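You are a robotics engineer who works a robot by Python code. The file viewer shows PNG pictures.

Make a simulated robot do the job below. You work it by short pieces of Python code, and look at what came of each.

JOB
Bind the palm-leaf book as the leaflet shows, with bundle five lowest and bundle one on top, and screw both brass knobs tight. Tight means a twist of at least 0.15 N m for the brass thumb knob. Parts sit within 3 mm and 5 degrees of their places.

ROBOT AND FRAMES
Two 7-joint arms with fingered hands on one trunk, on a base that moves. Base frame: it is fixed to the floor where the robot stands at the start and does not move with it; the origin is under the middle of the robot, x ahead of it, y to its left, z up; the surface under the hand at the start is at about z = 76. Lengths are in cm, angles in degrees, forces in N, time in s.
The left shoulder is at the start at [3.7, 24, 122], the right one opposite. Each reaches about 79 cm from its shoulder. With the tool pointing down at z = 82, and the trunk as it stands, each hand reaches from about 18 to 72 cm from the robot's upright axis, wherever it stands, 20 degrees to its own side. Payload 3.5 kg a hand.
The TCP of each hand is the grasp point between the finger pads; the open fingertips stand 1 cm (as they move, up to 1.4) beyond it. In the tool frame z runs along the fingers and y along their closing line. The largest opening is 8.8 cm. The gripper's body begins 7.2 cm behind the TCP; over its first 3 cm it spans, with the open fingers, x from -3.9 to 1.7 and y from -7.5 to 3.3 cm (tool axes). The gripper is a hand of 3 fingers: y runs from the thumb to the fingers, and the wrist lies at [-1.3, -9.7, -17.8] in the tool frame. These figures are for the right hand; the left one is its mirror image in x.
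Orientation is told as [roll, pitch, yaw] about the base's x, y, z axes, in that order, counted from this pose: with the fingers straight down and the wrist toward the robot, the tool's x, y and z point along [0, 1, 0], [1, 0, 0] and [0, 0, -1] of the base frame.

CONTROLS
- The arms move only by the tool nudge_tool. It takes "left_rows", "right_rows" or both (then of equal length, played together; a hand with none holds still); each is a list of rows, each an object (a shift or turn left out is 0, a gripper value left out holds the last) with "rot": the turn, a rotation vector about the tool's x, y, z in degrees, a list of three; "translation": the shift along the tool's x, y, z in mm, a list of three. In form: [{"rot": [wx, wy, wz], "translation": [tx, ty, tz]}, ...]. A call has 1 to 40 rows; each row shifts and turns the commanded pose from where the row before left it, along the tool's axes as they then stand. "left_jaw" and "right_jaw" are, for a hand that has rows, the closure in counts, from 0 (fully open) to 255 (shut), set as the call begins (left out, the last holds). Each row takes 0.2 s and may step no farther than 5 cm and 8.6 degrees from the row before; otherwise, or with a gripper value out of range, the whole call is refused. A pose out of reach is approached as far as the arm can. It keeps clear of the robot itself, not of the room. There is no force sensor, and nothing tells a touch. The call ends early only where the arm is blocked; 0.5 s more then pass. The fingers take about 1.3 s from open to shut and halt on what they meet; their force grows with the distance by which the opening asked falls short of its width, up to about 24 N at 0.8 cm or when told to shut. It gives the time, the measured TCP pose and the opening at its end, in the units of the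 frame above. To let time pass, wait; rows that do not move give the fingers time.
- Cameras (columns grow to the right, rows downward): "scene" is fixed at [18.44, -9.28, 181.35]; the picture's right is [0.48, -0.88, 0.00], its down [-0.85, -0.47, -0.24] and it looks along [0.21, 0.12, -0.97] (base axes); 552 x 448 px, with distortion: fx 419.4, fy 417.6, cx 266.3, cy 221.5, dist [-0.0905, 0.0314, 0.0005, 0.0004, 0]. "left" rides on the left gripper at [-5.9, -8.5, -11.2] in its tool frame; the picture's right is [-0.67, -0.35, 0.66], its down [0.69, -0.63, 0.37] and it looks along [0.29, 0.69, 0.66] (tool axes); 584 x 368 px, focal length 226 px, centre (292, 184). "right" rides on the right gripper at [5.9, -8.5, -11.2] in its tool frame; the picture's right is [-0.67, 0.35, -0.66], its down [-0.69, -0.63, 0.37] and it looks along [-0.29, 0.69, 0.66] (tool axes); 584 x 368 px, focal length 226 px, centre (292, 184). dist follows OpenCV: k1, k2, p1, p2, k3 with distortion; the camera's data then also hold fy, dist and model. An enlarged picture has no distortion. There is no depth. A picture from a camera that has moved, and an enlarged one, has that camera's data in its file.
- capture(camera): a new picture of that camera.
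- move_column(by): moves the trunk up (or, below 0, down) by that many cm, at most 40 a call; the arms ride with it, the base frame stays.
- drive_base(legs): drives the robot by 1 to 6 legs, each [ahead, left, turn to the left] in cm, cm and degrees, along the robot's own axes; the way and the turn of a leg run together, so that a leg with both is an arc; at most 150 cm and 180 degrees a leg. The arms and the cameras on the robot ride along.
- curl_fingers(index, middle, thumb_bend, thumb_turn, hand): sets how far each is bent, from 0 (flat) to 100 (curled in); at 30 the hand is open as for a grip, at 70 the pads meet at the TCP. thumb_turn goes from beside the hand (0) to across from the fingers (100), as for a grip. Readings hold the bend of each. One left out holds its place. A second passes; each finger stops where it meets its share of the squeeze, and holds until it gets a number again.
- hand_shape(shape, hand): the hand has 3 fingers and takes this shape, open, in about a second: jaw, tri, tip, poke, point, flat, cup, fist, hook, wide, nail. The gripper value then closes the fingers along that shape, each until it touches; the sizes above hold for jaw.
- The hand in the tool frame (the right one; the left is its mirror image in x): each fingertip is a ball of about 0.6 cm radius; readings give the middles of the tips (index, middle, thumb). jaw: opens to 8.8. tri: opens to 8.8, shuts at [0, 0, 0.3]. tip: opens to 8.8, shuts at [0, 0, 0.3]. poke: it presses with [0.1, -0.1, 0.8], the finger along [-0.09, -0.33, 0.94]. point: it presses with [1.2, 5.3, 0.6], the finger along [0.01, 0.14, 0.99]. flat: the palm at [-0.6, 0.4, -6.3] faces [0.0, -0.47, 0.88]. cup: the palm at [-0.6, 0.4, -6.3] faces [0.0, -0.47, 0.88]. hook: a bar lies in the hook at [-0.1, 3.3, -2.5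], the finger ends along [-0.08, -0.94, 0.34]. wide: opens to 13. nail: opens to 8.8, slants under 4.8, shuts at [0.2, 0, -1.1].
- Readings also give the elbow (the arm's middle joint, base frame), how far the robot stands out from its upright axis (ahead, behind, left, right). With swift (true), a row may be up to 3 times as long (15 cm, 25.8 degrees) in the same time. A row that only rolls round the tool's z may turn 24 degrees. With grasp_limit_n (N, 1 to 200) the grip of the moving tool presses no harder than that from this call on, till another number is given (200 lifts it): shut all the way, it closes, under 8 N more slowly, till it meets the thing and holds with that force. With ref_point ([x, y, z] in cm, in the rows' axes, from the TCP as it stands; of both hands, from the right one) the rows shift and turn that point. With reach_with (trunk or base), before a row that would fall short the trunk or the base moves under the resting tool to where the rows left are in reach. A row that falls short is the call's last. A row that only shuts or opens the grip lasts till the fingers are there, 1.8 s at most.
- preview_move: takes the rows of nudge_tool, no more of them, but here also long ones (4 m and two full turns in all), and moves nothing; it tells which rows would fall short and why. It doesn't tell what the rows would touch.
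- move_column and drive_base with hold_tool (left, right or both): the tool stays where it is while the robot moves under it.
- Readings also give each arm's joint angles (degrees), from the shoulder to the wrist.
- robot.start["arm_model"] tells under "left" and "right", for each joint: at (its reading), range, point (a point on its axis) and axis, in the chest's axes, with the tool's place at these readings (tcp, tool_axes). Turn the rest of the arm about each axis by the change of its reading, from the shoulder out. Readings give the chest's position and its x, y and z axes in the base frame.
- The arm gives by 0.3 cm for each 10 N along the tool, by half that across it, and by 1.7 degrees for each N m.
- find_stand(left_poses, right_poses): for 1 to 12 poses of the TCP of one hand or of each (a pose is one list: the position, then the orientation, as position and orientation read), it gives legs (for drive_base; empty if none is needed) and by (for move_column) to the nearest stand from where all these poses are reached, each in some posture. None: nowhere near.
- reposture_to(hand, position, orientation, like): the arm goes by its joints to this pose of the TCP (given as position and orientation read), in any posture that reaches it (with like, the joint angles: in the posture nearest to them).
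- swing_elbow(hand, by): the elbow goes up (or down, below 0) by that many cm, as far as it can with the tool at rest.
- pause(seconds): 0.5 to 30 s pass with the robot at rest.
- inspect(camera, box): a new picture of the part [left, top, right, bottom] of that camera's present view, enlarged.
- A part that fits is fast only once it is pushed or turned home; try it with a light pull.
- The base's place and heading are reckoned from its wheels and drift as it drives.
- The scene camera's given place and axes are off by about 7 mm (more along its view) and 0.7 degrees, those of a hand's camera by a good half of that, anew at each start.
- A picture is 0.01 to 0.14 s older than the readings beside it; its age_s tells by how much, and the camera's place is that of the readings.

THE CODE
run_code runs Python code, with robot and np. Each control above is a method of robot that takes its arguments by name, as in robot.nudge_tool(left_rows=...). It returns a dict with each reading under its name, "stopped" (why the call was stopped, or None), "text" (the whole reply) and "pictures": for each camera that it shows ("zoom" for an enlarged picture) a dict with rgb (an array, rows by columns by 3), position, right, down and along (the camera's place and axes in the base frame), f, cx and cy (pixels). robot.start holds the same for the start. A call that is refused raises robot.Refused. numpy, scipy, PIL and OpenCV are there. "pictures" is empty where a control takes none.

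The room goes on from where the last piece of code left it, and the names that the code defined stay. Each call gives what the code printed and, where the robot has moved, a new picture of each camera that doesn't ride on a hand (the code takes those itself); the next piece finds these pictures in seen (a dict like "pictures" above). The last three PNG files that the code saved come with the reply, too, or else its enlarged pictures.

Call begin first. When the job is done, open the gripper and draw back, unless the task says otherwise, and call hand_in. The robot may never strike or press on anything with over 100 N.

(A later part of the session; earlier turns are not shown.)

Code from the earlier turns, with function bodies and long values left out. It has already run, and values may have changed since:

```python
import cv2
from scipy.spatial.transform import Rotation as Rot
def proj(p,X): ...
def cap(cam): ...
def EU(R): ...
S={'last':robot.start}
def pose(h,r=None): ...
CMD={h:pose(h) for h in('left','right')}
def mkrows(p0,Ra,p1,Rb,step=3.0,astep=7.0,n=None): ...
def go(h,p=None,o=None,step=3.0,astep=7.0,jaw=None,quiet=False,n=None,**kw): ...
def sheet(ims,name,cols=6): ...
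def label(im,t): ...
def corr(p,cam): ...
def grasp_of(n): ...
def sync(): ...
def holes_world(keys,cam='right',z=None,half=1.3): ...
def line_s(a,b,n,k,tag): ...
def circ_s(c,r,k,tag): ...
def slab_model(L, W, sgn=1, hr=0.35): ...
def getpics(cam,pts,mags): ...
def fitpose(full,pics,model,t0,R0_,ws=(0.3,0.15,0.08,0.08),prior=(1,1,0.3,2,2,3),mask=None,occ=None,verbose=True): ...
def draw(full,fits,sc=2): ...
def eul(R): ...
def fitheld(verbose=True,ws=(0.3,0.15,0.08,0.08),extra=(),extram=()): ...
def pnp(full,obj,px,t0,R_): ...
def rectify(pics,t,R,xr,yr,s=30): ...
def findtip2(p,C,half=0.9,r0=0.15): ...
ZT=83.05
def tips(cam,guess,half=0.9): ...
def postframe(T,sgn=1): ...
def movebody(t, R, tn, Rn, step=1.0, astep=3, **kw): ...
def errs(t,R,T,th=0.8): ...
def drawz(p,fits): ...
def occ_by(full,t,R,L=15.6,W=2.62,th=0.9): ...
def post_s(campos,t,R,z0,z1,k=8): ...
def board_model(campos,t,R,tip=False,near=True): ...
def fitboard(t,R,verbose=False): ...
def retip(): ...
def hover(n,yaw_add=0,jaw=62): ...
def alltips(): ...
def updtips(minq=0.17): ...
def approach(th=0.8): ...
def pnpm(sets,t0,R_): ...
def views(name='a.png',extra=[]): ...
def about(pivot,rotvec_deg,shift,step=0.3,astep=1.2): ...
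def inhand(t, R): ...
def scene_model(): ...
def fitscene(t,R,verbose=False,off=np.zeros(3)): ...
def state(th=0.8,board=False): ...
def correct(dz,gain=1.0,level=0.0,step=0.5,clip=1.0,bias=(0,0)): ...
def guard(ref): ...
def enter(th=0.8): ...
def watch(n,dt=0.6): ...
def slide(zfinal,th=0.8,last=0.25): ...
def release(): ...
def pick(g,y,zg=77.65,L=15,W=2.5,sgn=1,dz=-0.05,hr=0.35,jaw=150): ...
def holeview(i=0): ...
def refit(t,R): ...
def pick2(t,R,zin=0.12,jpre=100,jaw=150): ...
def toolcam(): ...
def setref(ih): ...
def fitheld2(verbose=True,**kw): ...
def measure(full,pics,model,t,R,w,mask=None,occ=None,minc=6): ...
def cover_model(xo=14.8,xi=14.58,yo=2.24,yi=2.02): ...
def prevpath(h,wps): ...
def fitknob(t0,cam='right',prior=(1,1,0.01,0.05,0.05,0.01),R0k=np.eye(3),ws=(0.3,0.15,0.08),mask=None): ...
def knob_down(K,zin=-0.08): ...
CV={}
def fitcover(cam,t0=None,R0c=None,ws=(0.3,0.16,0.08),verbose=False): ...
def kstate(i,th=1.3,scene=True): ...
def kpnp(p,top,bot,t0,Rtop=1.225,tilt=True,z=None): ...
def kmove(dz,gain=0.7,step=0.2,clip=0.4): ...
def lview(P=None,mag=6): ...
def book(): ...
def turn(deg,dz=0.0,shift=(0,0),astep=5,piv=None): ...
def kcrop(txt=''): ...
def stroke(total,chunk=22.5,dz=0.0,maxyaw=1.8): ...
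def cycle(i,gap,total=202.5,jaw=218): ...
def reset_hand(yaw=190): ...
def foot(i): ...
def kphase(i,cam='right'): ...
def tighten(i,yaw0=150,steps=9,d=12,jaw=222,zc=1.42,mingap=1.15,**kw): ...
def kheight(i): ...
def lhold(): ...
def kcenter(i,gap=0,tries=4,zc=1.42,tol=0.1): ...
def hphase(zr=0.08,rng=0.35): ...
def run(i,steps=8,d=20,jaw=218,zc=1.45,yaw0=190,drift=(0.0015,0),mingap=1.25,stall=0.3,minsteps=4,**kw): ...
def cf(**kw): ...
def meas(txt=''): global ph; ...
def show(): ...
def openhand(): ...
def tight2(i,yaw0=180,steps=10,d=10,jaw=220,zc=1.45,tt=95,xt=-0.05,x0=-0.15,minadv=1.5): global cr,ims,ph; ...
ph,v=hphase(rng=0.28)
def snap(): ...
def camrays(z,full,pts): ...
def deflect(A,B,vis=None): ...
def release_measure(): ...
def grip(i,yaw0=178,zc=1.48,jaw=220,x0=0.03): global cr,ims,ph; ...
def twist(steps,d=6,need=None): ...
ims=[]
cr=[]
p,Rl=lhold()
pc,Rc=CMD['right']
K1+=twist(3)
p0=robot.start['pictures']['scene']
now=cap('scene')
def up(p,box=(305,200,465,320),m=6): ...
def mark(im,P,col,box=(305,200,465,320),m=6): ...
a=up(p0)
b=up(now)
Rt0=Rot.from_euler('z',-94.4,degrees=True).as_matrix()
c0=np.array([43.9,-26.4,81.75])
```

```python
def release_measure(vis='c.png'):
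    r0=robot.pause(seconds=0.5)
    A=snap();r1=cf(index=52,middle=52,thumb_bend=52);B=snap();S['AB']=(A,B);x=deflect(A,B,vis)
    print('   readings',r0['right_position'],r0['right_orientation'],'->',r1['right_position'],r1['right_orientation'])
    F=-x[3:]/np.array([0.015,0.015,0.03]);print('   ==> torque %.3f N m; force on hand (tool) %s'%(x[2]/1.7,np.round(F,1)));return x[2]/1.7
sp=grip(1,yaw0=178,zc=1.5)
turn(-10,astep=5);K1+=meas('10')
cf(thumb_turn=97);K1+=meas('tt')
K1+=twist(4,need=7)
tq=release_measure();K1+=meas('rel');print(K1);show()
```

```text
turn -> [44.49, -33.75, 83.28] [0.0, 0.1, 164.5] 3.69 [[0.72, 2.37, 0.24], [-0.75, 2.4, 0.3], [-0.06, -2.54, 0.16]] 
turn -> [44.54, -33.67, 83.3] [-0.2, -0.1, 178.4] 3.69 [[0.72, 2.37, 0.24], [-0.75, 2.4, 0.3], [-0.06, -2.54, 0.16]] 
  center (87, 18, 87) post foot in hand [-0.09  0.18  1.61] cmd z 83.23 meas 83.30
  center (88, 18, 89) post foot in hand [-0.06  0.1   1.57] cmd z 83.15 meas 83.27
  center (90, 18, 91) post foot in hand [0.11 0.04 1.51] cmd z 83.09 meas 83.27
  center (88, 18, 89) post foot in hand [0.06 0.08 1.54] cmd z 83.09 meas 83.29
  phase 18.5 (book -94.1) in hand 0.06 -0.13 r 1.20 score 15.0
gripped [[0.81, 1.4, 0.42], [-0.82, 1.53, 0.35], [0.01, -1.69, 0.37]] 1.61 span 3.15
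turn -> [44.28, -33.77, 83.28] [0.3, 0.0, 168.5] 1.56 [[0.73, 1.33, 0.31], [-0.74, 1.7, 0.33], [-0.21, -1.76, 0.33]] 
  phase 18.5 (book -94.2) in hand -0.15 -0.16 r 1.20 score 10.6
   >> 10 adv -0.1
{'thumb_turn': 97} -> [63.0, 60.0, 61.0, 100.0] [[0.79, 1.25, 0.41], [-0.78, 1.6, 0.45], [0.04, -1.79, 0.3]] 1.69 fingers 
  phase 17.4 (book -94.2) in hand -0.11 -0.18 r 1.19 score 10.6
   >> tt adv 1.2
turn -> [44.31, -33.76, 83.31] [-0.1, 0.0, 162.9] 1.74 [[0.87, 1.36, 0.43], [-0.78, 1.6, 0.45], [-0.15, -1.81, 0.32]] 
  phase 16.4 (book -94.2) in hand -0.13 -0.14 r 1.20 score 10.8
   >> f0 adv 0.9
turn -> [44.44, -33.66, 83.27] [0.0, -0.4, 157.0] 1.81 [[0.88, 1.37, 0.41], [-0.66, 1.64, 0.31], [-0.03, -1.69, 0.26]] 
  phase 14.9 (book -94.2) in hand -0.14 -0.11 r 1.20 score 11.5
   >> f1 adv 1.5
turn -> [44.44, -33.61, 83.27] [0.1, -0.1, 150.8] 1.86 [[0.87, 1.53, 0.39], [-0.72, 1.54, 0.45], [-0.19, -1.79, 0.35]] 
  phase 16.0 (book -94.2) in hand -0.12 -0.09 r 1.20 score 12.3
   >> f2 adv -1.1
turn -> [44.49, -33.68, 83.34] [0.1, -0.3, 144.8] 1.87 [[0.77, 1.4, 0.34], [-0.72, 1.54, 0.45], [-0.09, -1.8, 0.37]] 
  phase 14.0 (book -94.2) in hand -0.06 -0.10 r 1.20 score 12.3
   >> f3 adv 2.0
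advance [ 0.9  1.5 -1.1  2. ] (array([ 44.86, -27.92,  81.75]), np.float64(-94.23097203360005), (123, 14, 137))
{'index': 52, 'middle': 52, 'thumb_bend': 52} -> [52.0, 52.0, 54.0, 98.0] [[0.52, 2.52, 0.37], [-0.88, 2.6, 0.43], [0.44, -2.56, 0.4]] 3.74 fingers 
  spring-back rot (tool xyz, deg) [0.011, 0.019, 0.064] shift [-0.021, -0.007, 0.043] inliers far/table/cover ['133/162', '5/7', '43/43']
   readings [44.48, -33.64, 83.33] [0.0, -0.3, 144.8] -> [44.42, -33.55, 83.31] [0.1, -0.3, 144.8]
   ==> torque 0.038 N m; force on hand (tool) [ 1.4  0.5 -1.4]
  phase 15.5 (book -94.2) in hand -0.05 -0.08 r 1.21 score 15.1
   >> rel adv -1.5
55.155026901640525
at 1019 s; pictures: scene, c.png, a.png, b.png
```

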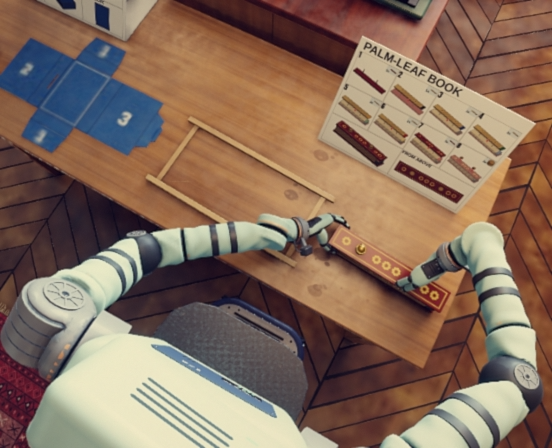

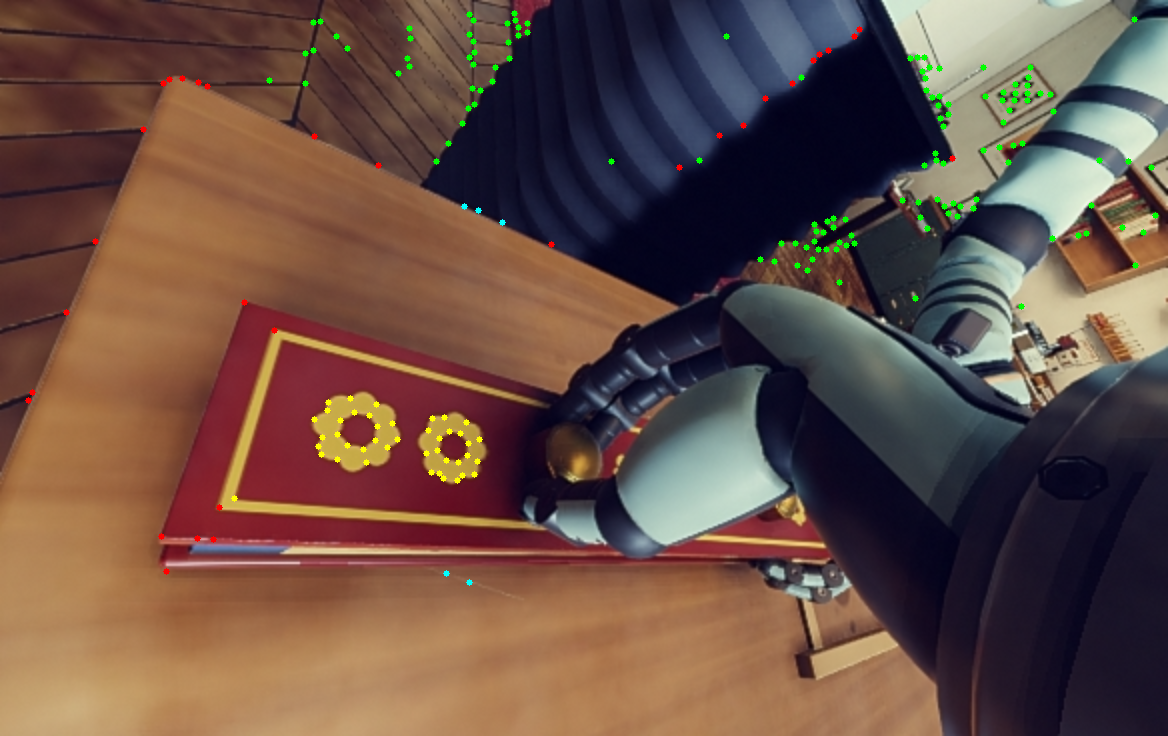

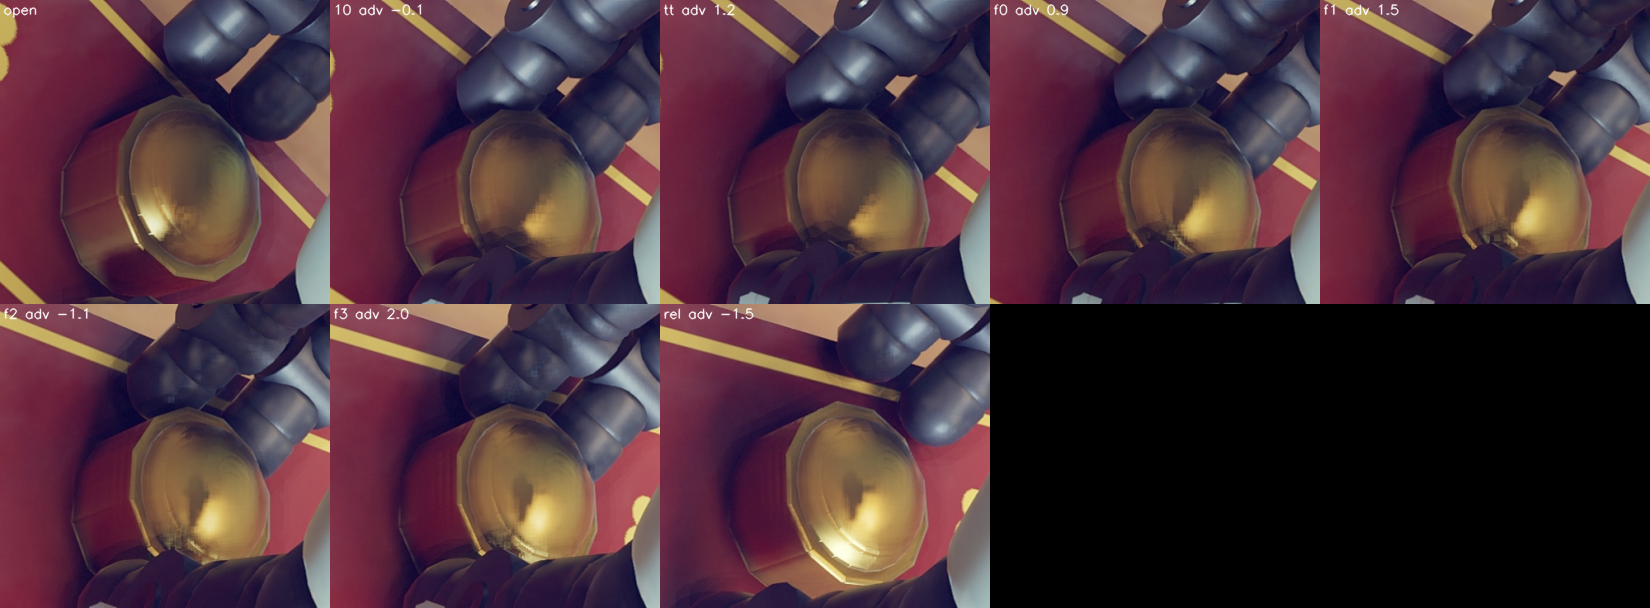

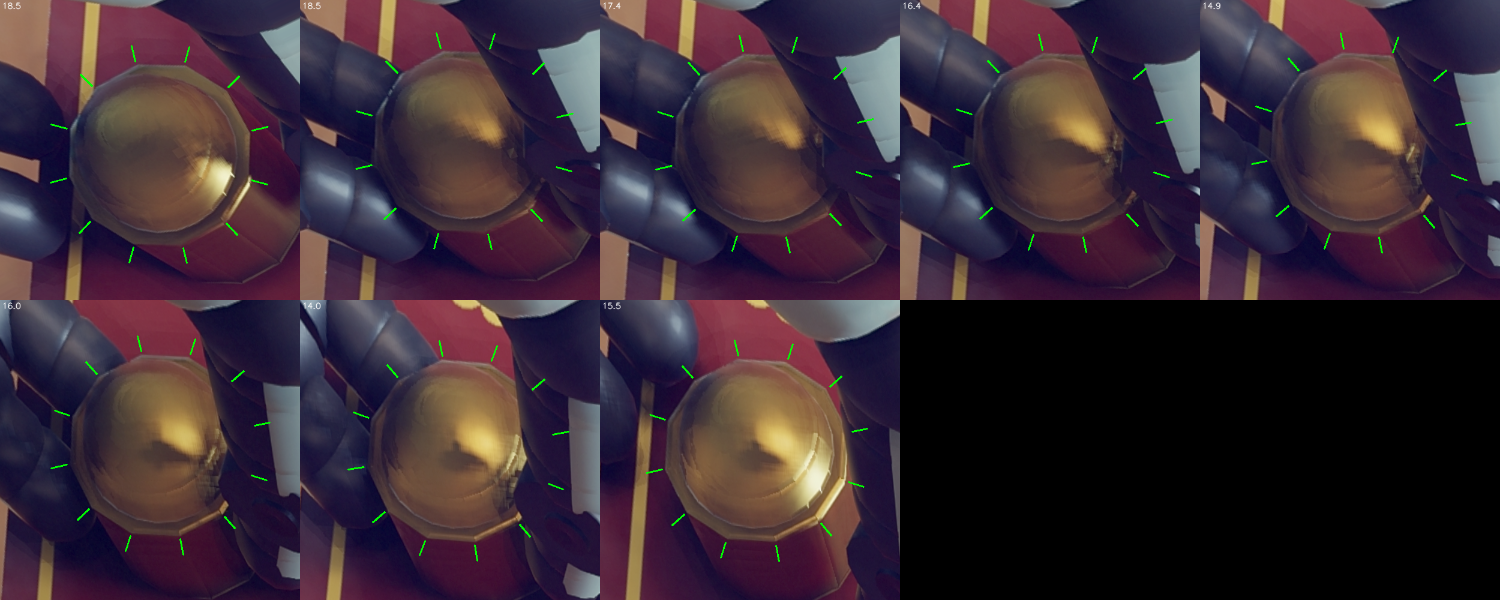

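```python
go('left',jaw=60,n=5);print(book())
go('right',jaw=150,n=5,quiet=True)
turn(-6,astep=3)
A0=snap();print('age',A0['full'].get('age_s'),[z.get('age_s') for z in A0['z']][:3])
robot.pause(seconds=0.5);A1=snap();print('right after the move -> 0.5 s later');deflect(A0,A1)
robot.pause(seconds=1.0);A2=snap();print('0.5 -> 1.5 s');deflect(A1,A2)
cf(index=50,middle=50,thumb_bend=50);robot.pause(seconds=0.5);A3=snap();print('finger move');deflect(A2,A3)
```

```text
left t 1021.6 pos [45.87, -14.44, 79.13] ori [-50.0, 0.1, -3.7] gap 6.62 cmd [ 45.67 -14.62  79.14] [-50.     0.    -3.62] j [29.7, 13.5, -51.6, 76.4, 30.2, -26.6, 75.9]  
(array([ 44.85, -27.92,  81.75]), np.float64(-94.20570773114127), (113, 14, 132))
turn -> [44.45, -33.72, 83.17] [0.3, 0.1, 138.7] 3.49 [[0.72, 2.41, 0.27], [-0.69, 2.39, 0.41], [0.08, -2.47, 0.31]] 
age 0.092 [0.092, 0.092, 0.092]
right after the move -> 0.5 s later
  spring-back rot (tool xyz, deg) [-0.061, -0.03, 0.03] shift [0.004, -0.007, 0.025] inliers far/table/cover ['146/181', '6/23', '41/41']
0.5 -> 1.5 s
  spring-back rot (tool xyz, deg) [0.003, 0.002, -0.009] shift [0.008, -0.006, -0.011] inliers far/table/cover ['183/191', '22/22', '39/39']
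{'index': 50, 'middle': 50, 'thumb_bend': 50} -> [50.0, 50.0, 52.0, 100.0] [[0.52, 2.89, 0.29], [-0.89, 2.75, 0.33], [-0.03, -2.82, 0.32]] 4.12 fingers 
finger move
  spring-back rot (tool xyz, deg) [-0.011, 0.001, -0.001] shift [0.001, -0.004, -0.007] inliers far/table/cover ['190/191', '20/20', '39/39']
at 1026 s; pictures: scene, 6429_zoom.png, 6430_zoom.png, 6431_zoom.png
```

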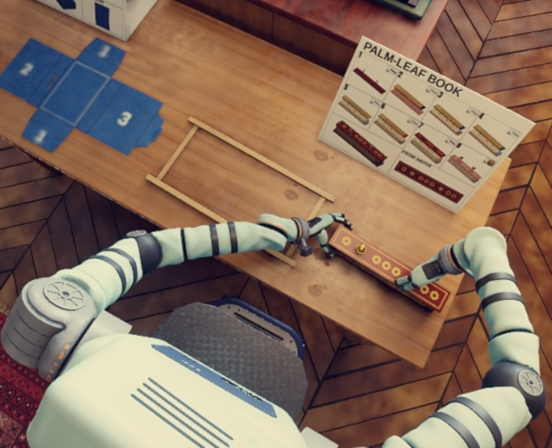

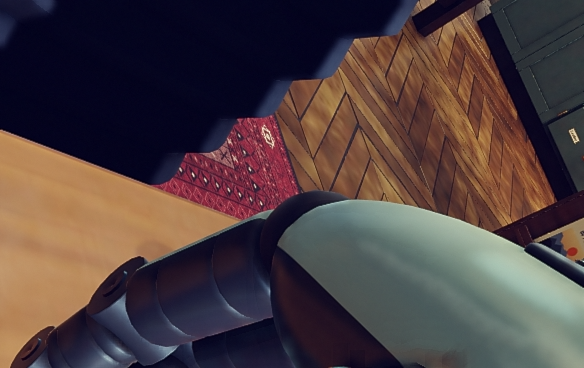

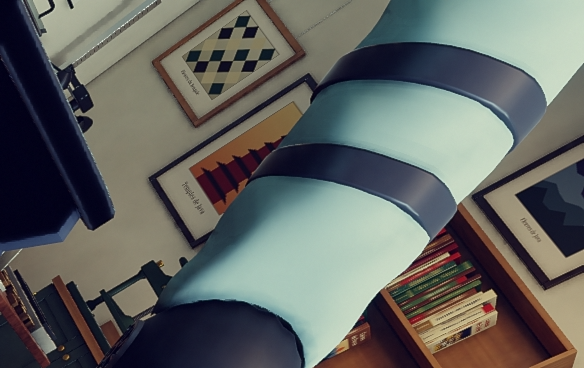

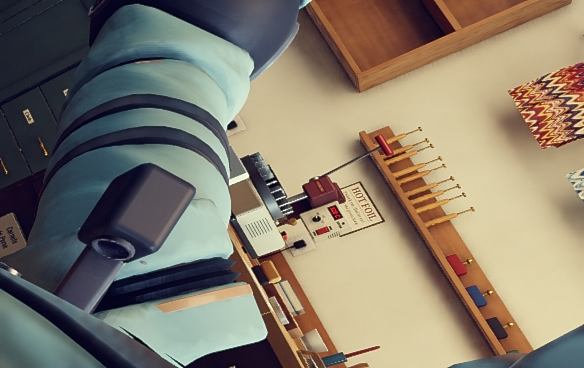

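```python
def release_measure(vis=None):
    A0=snap();r0=robot.pause(seconds=0.5);A=snap();print('   relax in 0.5 s:',end='');x0=deflect(A0,A)
    r1=cf(index=52,middle=52,thumb_bend=52);robot.pause(seconds=0.5);B=snap();S['AB']=(A0,A,B);x=deflect(A,B,vis)
    print('   tips at rest',r0['right_fingertips'],'yaw',r0['right_orientation'][2],'->',r1['right_orientation'][2])
    F=-x[3:]/np.array([0.015,0.015,0.03]);print('   ==> torque at rest %.3f N m (before rest %.3f); force on hand (tool) %s'%(x[2]/1.7,(x[2]+x0[2])/1.7,np.round(F,1)));return x[2]/1.7
sp=grip(1,yaw0=178,zc=1.49)
turn(-10,astep=5);K1+=meas('10')
cf(thumb_turn=97);K1+=meas('tt')
K1+=twist(3,need=7)
tq=release_measure();K1+=meas('rel');print(K1,book());show()
```

```text
turn -> [44.57, -33.57, 83.51] [0.2, 0.1, 158.7] 3.62 [[0.74, 2.39, 0.28], [-0.78, 2.41, 0.32], [0.1, -2.46, 0.29]] 
turn -> [44.53, -33.59, 83.52] [-0.2, -0.3, 178.6] 3.62 [[0.74, 2.39, 0.28], [-0.78, 2.41, 0.32], [0.1, -2.46, 0.29]] 
  center (89, 18, 90) post foot in hand [-0.01  0.2   1.73] cmd z 83.24 meas 83.52
  center (87, 18, 87) post foot in hand [-0.12  0.12  1.48] cmd z 83.06 meas 83.30
  center (87, 18, 87) post foot in hand [-0.05  0.07  1.48] cmd z 83.07 meas 83.07
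  phase 16.2 (book -94.2) in hand -0.09 -0.10 r 1.21 score 14.9
gripped [[0.65, 1.18, 0.3], [-0.89, 1.23, 0.33], [0.22, -1.44, 0.14]] 1.6 span 2.65
turn -> [44.55, -33.57, 83.18] [-0.1, 0.1, 168.6] 1.56 [[0.89, 1.2, 0.24], [-0.84, 1.47, 0.32], [-0.16, -1.47, 0.22]] 
  phase 16.4 (book -94.2) in hand -0.17 -0.02 r 1.21 score 9.4
   >> 10 adv -0.2
{'thumb_turn': 97} -> [67.0, 64.0, 62.0, 95.0] [[0.71, 1.04, 0.27], [-0.61, 1.29, 0.3], [1.05, -1.08, 0.09]] 0.7 fingers 
  phase 16.8 (book -93.7) in hand -0.31 -0.22 r 1.21 score 7.7
   >> tt adv -0.4
turn -> [44.55, -33.59, 83.17] [-0.1, -0.1, 162.8] 0.74 [[0.71, 1.04, 0.27], [-0.63, 1.41, 0.38], [0.98, -1.16, 0.07]] 
  phase 14.8 (book -93.6) in hand -0.39 -0.24 r 1.22 score 8.2
   >> f0 adv 2.0
advance [2.] (array([ 45.07, -27.8 ,  81.75]), np.float64(-93.61701614192697), (121, 14, 136))
   relax in 0.5 s:  spring-back rot (tool xyz, deg) [-0.056, -0.001, 0.92] shift [0.007, 0.007, -0.006] inliers far/table/cover ['102/163', '8/12', '45/45']
{'index': 52, 'middle': 52, 'thumb_bend': 52} -> [52.0, 51.0, 50.0, 98.0] [[0.62, 2.68, 0.28], [-0.89, 2.61, 0.29], [0.43, -2.75, 0.2]] 3.85 fingers 
  spring-back rot (tool xyz, deg) [0.012, -0.023, -0.003] shift [-0.18, 0.061, -0.032] inliers far/table/cover ['114/173', '6/13', '43/44']
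   tips at rest [[0.71, 1.04, 0.27], [-0.63, 1.41, 0.38], [0.98, -1.16, 0.07]] yaw 162.7 -> 162.7
   ==> torque at rest -0.002 N m (before rest 0.539); force on hand (tool) [12.  -4.1  1.1]
  phase 15.9 (book -93.6) in hand -0.19 -0.33 r 1.21 score 13.1
   >> rel adv -1.2
55.42035467109483 (array([ 45.06, -27.8 ,  81.75]), np.float64(-93.63020644483714), (118, 14, 135))
at 1038 s; pictures: scene, a.png, b.png
```

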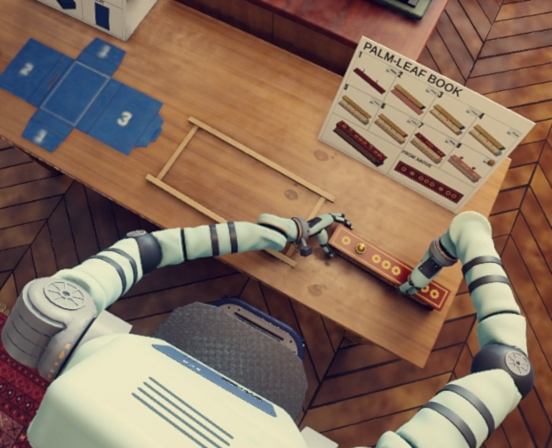

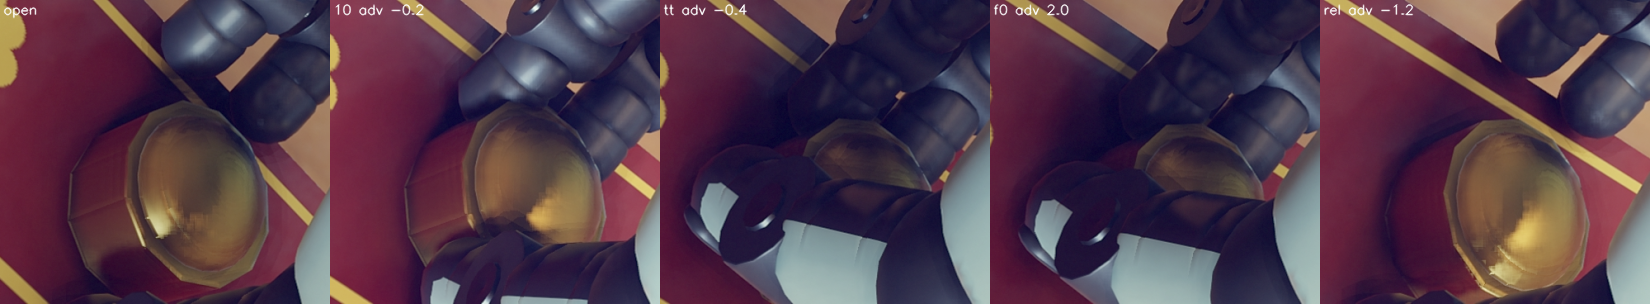

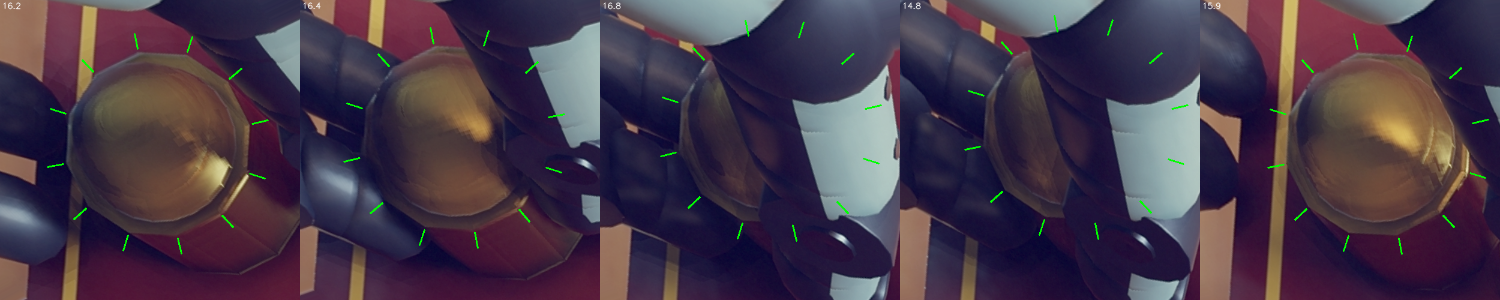

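```python
def meas(txt=''):
    global ph
    p2,v=hphase();a=(ph-p2+8)%30-8;ph=p2;ims.append(v);cr.append(kcrop(f'{txt} adv {a:.1f}'));print('   >>',txt,'adv %.1f'%a);return a
def turn2(deg,astep=3,shift=(0,0)):
    turn(deg,astep=astep,shift=shift);S['last']=robot.pause(seconds=0.5)
def grip(i,yaw0=178,zc=1.48,jaw=220,x0=0.25,y0=-0.02):
    global ph,ims,cr
    go('right',CMD['right'][0]+[0,0,0.05],jaw=150,n=5,quiet=True)
    reset_hand(yaw0);robot.pause(seconds=0.5)
    book();CV['right']=(CV['scene'][0]+[0.02,0.37,0.1],CV['scene'][1])
    kcenter(i,zc=zc,tries=4,tol=0.2)
    for j in range(4):
        ph,v=hphase();e=S['ih'][:2]-[x0,y0]
        if np.abs(e).max()<0.08 or j==3:break
        pc,Rc=CMD['right'];go('right',pc+Rc@np.r_[0.8*e,0],step=0.3,quiet=True);robot.pause(seconds=0.5)
    ims=[v];cr=[kcrop('open')];print('  foot',foot(i))
    r=go('right',jaw=jaw,n=5,quiet=True);T=np.array(r['right_fingertips']);print('gripped',T.tolist(),r['right_finger_gap'],'span %.2f'%(T[:2,1].mean()-T[2,1]))
    return T[:2,1].mean()-T[2,1]
def twist(steps,d=6,need=None):
    adv=[]
    for k in range(steps):
        turn2(-d);a=meas(f'f{k}');adv.append(a)
        T=S['last']['right_fingertips']
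        if S['last']['right_finger_gap']<1.2 or T[2][0]>0.8 or book()[1]<-97:break
        if need and sum(adv)>need:break
    print('advance',np.round(adv,1),book());return sum(adv)
def release_measure(vis=None):
    A=snap();r0=S['last']
    r1=cf(index=52,middle=52,thumb_bend=52);robot.pause(seconds=0.5);B=snap();S['AB']=(A,B);x=deflect(A,B,vis)
    print('   tips at rest',r0['right_fingertips'],'yaw',r0['right_orientation'][2],'->',r1['right_orientation'][2])
    print('   ==> torque at rest %.3f N m'%(x[2]/1.7));return x[2]/1.7
sp=grip(1,x0=0.22)
turn2(-10,astep=5);K1+=meas('10')
cf(thumb_turn=97);K1+=meas('tt')
K1+=twist(3,need=7)
tq=release_measure();K1+=meas('rel');print(K1,book());show()
```

```text
turn -> [44.54, -33.44, 83.4] [-0.1, 0.1, 170.7] 3.6 [[0.77, 2.4, 0.25], [-0.79, 2.38, 0.48], [-0.03, -2.52, 0.27]] 
turn -> [44.54, -33.48, 83.36] [-0.3, -0.2, 178.7] 3.6 [[0.77, 2.4, 0.25], [-0.79, 2.38, 0.48], [-0.03, -2.52, 0.27]] 
  center (87, 18, 88) post foot in hand [-0.13 -0.13  1.58] cmd z 83.22 meas 83.36
  center (87, 18, 87) post foot in hand [-0.13 -0.07  1.53] cmd z 83.14 meas 83.21
  phase 15.5 (book -93.6) in hand -0.13 -0.28 r 1.20 score 14.4
  phase 15.6 (book -93.6) in hand 0.30 -0.06 r 1.20 score 14.6
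  phase 16.4 (book -93.6) in hand 0.20 -0.04 r 1.20 score 14.3
  foot (array([0.19, 0.21, 1.58]), (89, 19, 90))
gripped [[0.79, 1.51, 0.28], [-0.77, 1.37, 0.36], [0.02, -1.46, 0.15]] 1.84 span 2.90
turn -> [44.79, -33.27, 83.32] [0.2, -0.1, 168.5] 1.84 [[0.79, 1.51, 0.28], [-0.78, 1.29, 0.24], [-0.18, -1.43, 0.18]] 
  phase 14.9 (book -93.6) in hand 0.17 -0.09 r 1.21 score 10.1
   >> 10 adv 1.4
{'thumb_turn': 97} -> [62.0, 65.0, 62.0, 97.0] [[0.71, 1.42, 0.33], [-0.72, 1.2, 0.13], [0.74, -1.59, 0.22]] 1.58 fingers 
  phase 13.6 (book -93.7) in hand 0.31 -0.14 r 1.23 score 8.9
   >> tt adv 1.3
turn -> [44.79, -33.11, 83.22] [-0.1, -0.2, 163.1] 1.58 [[0.71, 1.42, 0.33], [-0.72, 1.2, 0.13], [0.74, -1.59, 0.22]] 
  phase 17.5 (book -93.9) in hand 0.40 -0.04 r 1.18 score 7.9
   >> f0 adv -3.8
turn -> [44.68, -33.22, 83.28] [-0.3, -0.1, 156.8] 1.3 [[0.7, 1.48, 0.29], [-0.77, 1.28, 0.1], [1.0, -1.34, 0.17]] 
  phase 16.1 (book -93.9) in hand 0.14 -0.06 r 1.19 score 9.0
   >> f1 adv 1.4
turn -> [44.76, -33.35, 83.25] [0.1, 0.1, 150.4] 1.37 [[0.7, 1.48, 0.29], [-0.73, 1.37, 0.29], [0.68, -1.39, 0.14]] 
  phase 14.9 (book -93.6) in hand 0.05 -0.07 r 1.19 score 9.7
   >> f2 adv 1.2
advance [-3.8  1.4  1.2] (array([ 45.09, -27.78,  81.75]), np.float64(-93.54460822422034), (117, 14, 135))
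{'index': 52, 'middle': 52, 'thumb_bend': 52} -> [52.0, 52.0, 51.0, 98.0] [[0.52, 2.64, 0.27], [-0.88, 2.61, 0.33], [0.39, -2.76, 0.27]] 3.84 fingers 
  spring-back rot (tool xyz, deg) [-0.027, -0.051, -0.177] shift [-0.137, 0.028, -0.016] inliers far/table/cover ['120/171', '2/13', '32/32']
   tips at rest [[0.7, 1.48, 0.29], [-0.73, 1.37, 0.29], [0.52, -1.4, 0.22]] yaw 150.4 -> 150.5
   ==> torque at rest -0.104 N m
  phase 15.8 (book -93.5) in hand 0.19 -0.11 r 1.20 score 15.6
   >> rel adv -0.9
55.96939897642201 (array([ 45.09, -27.78,  81.75]), np.float64(-93.54366074852288), (116, 14, 132))
at 1055 s; pictures: scene, a.png, b.png
```

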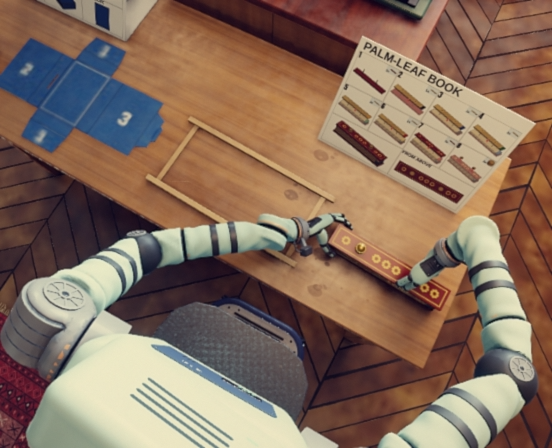

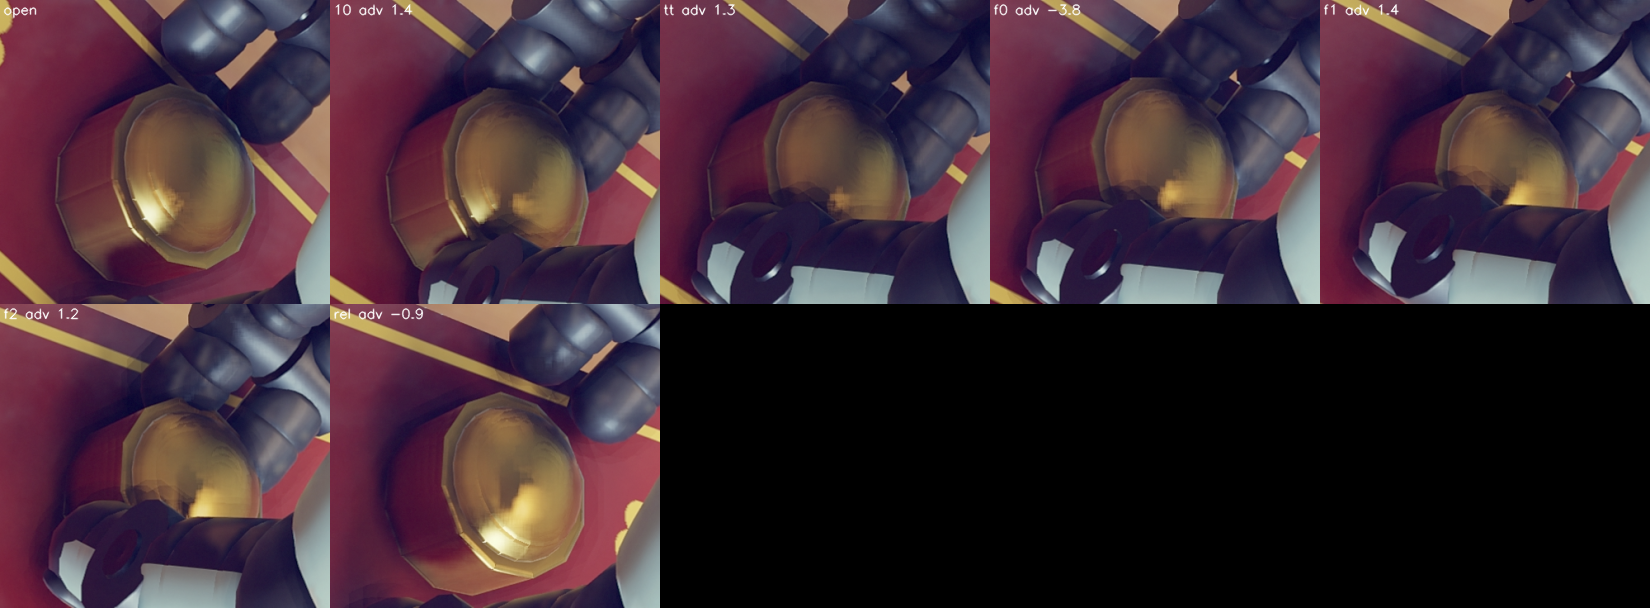

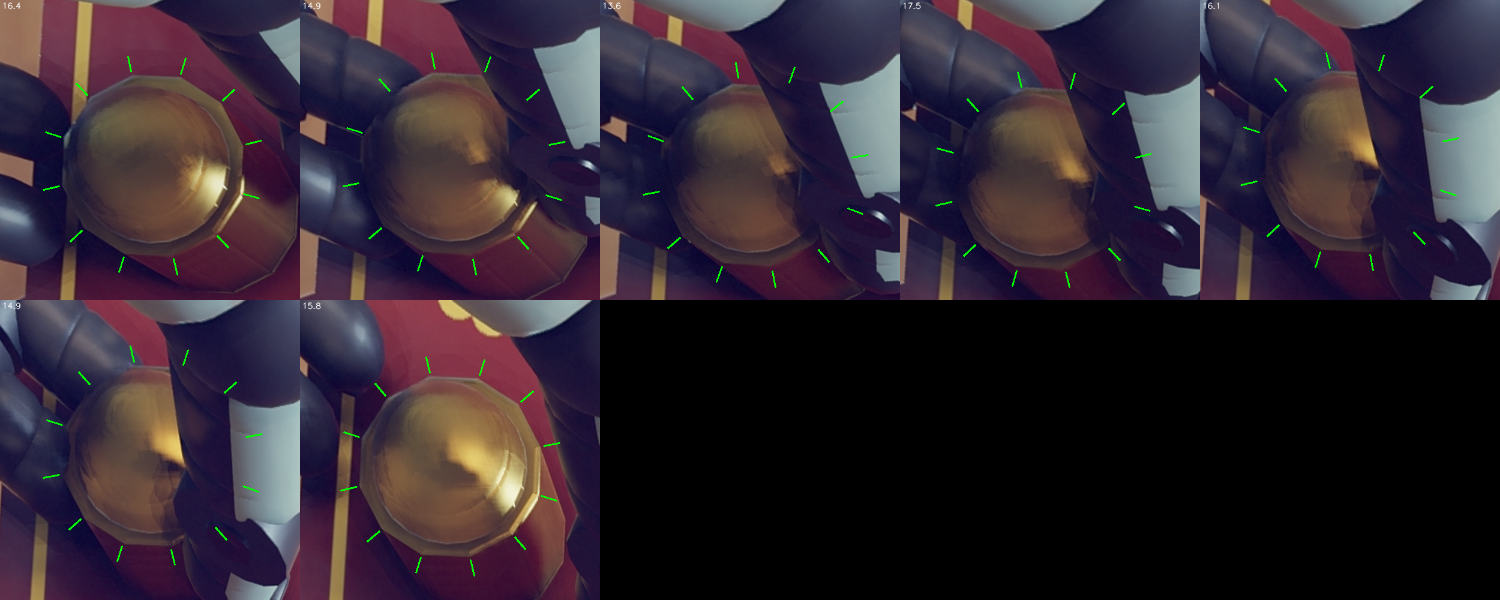

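```python
A,B=S['AB'];x=deflect(A,B,'c.png')
print(A['full'].get('age_s'),B['full'].get('age_s'),[z.get('age_s') for z in A['z']],[z.get('age_s') for z in B['z']])
import glob,os
print(len(glob.glob('*.png')),sorted(glob.glob('*'))[-5:])
```

```text
spring-back rot (tool xyz, deg) [-0.027, -0.051, -0.177] shift [-0.137, 0.028, -0.016] inliers far/table/cover ['120/171', '2/13', '32/32']
0.109 0.114 [0.109, 0.109, 0.109, 0.109, 0.109, 0.109, 0.109, 0.109, 0.109, 0.109, 0.109, 0.109] [0.114, 0.114, 0.114, 0.114, 0.114, 0.114, 0.114, 0.114, 0.114, 0.114, 0.114, 0.114]
4 ['c.png', 'now.json', 'pics', 'printed.txt', 'v.png']
at 1055 s; pictures: c.png
```

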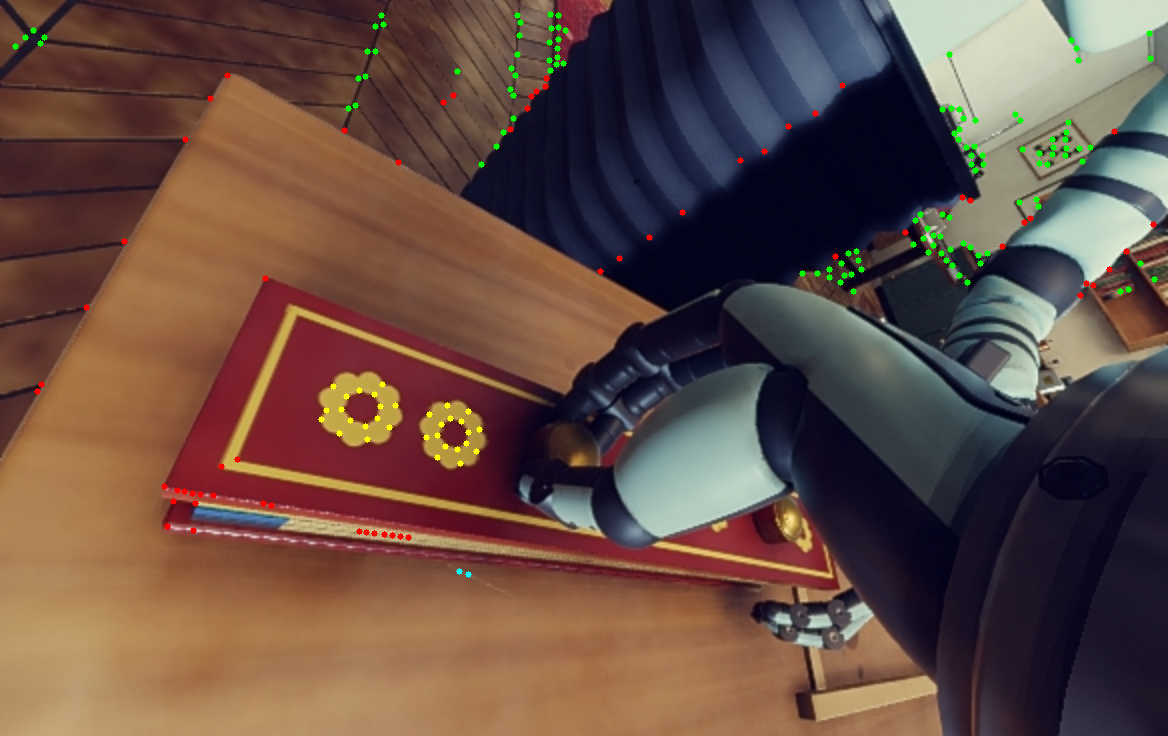

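```python
def center(i,yaw0=178,zc=1.48,x0=0.05,y0=0.0):
    global ph,ims,cr
    go('right',CMD['right'][0]+[0,0,0.05],jaw=150,n=5,quiet=True)
    reset_hand(yaw0);robot.pause(seconds=0.5)
    book();CV['right']=(CV['scene'][0]+[0.02,0.37,0.1],CV['scene'][1])
    kcenter(i,zc=zc,tries=4,tol=0.25)
    for j in range(4):
        ph,v=hphase();e=S['ih'][:2]-[x0,y0]
        if np.abs(e).max()<0.08 or j==3:break
        pc,Rc=CMD['right'];go('right',pc+Rc@np.r_[0.7*e,0],step=0.3,quiet=True);robot.pause(seconds=0.5)
    ims=[v];cr=[kcrop('open')];print('  foot',foot(i))
def span(r):
    T=np.array(r['right_fingertips']);return '%s gap %.2f span %.2f bend %s'%(T.tolist(),r['right_finger_gap'],T[:2,1].mean()-T[2,1],r['right_bend'])
center(1,yaw0=170)
for F in(4,8,12,16,20,24):
    go('right',jaw=225,n=6,quiet=True,grasp_limit_n=F);r=robot.pause(seconds=0.5);print(F,span(r));cr.append(kcrop(f'{F} N'))
    if r['right_finger_gap']<1.1:break
go('right',jaw=150,n=5,quiet=True,grasp_limit_n=200)
sheet(cr,'a.png',4)
```

```text
turn -> [44.84, -33.22, 83.54] [-0.1, -0.2, 160.8] 3.68 [[0.71, 2.38, 0.32], [-0.72, 2.33, 0.23], [0.04, -2.48, 0.16]] 
turn -> [44.87, -33.18, 83.44] [0.0, -0.1, 170.5] 3.68 [[0.71, 2.38, 0.32], [-0.72, 2.33, 0.23], [0.04, -2.48, 0.16]] 
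  center (107, 28, 108) post foot in hand [0.25 0.14 1.73] cmd z 83.29 meas 83.44
  center (107, 28, 110) post foot in hand [0.14 0.2  1.64] cmd z 83.10 meas 83.39
  center (107, 28, 110) post foot in hand [ 0.01 -0.01  1.43] cmd z 82.98 meas 83.22
  phase 16.7 (book -93.5) in hand -0.06 -0.14 r 1.21 score 13.1
  phase 15.8 (book -93.5) in hand -0.05 -0.02 r 1.22 score 14.1
  phase 16.1 (book -93.6) in hand -0.00 0.03 r 1.21 score 14.6
  foot (array([0.07, 0.15, 1.42]), (107, 28, 109))
4 [[0.69, 1.52, 0.33], [-0.68, 1.48, 0.26], [-0.03, -1.47, 0.17]] gap 1.99 span 2.97 bend [63.0, 62.0, 61.0, 100.0]
8 [[0.65, 1.44, 0.28], [-0.64, 1.39, 0.25], [-0.02, -1.43, 0.16]] gap 1.63 span 2.84 bend [63.0, 63.0, 63.0, 100.0]
12 [[0.71, 1.29, 0.3], [-0.64, 1.39, 0.25], [-0.02, -1.43, 0.16]] gap 1.74 span 2.77 bend [63.0, 63.0, 62.0, 100.0]
16 [[0.75, 1.21, 0.33], [-0.64, 1.39, 0.25], [-0.02, -1.43, 0.16]] gap 1.53 span 2.73 bend [64.0, 63.0, 62.0, 100.0]
20 [[0.63, 1.3, 0.29], [-0.64, 1.39, 0.25], [-0.02, -1.43, 0.16]] gap 1.53 span 2.77 bend [64.0, 63.0, 63.0, 100.0]
24 [[0.63, 1.3, 0.29], [-0.64, 1.39, 0.25], [-0.02, -1.43, 0.16]] gap 1.53 span 2.77 bend [64.0, 63.0, 63.0, 100.0]
at 1076 s; pictures: scene, a.png
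```

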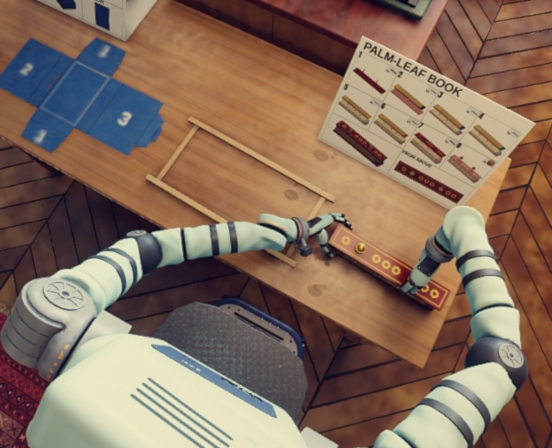

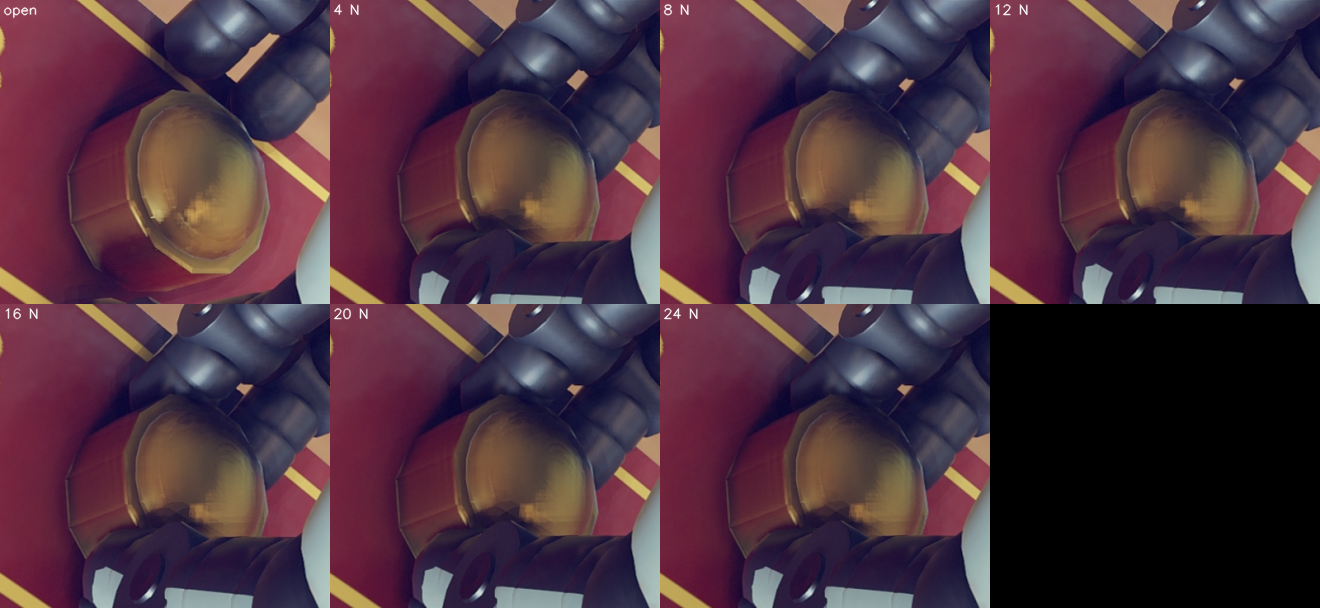

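```python
def slowturn(deg,last=1.5):
    pc,Rc=CMD['right'];piv=np.r_[S.get('piv',(0.05,0.0)),0];c=pc+Rc@piv
    n=max(1,int(np.ceil((abs(deg)-last)/3)));ang=list(np.linspace(0,abs(deg)-last,n+1)[1:])+list(abs(deg)-last+last*np.array([0.55,0.85,1.0]))
    rows=[];p0,Ra=pc,Rc
    for a in ang:
        Rb=Rot.from_euler('z',np.sign(deg)*a,degrees=True).as_matrix()@Rc;p1=c-Rb@piv
        rows+=mkrows(p0,Ra,p1,Rb,n=1);p0,Ra=p1,Rb
    r=robot.nudge_tool(right_rows=rows);CMD['right']=(p0,Ra) if not r['stopped'] else pose('right')
    r=robot.pause(seconds=0.5);S['last']=r;print('slowturn',deg,r['right_position'],r['right_orientation'],span(r))
def trial(i,jaw,wind,tt=None,wind2=0,x0=0.08,zc=1.46,yaw0=170,lim=200):
    center(i,yaw0=yaw0,x0=x0,zc=zc)
    r=go('right',jaw=jaw,n=7,quiet=True,grasp_limit_n=lim);print('closed',span(r));cr.append(kcrop('closed'))
    slowturn(-wind);cr.append(kcrop('wound'))
    if tt:
        cf(thumb_turn=tt);cr.append(kcrop('tt'))
        if wind2:slowturn(-wind2);cr.append(kcrop('wound2'))
    tq=release_measure();a=meas('rel');print('=== jaw',jaw,'wind',wind,'tt',tt,wind2,'torque %.3f advance %.1f'%(tq,a),book());return tq,a,list(cr)
o1=trial(1,255,8)
sheet(o1[2],'a.png',5)
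```

```text
center (106, 28, 108) post foot in hand [0.17 0.07 1.43] cmd z 83.03 meas 83.09
  phase 15.9 (book -93.6) in hand 0.10 -0.05 r 1.21 score 14.6
  foot (array([0.17, 0.07, 1.43]), (106, 28, 108))
closed [[0.66, 1.18, 0.29], [-0.74, 1.17, 0.3], [0.1, -1.34, 0.19]] gap 1.23 span 2.51 bend [65.0, 64.0, 63.0, 100.0]
slowturn -8 [44.69, -33.22, 83.06] [0.0, -0.2, 162.5] [[0.94, 1.07, 0.3], [-0.77, 1.07, 0.23], [-0.16, -1.37, 0.12]] gap 1.15 span 2.44 bend [65.0, 66.0, 63.0, 100.0]
{'index': 52, 'middle': 52, 'thumb_bend': 52} -> [52.0, 52.0, 52.0, 100.0] [[0.63, 2.56, 0.31], [-0.94, 2.64, 0.21], [-0.24, -2.65, 0.22]] 3.87 fingers 
  spring-back rot (tool xyz, deg) [0.113, 0.059, -0.025] shift [0.148, -0.023, -0.034] inliers far/table/cover ['121/164', '9/13', '40/40']
   tips at rest [[0.94, 1.07, 0.3], [-0.77, 1.07, 0.23], [-0.16, -1.37, 0.12]] yaw 162.5 -> 162.5
   ==> torque at rest -0.015 N m
  phase 16.9 (book -93.7) in hand 0.10 -0.07 r 1.21 score 14.4
   >> rel adv -1.0
=== jaw 255 wind 8 tt None 0 torque -0.015 advance -1.0 (array([ 45.06, -27.88,  81.75]), np.float64(-93.69206750028219), (115, 14, 133))
at 1084 s; pictures: scene, a.png
```

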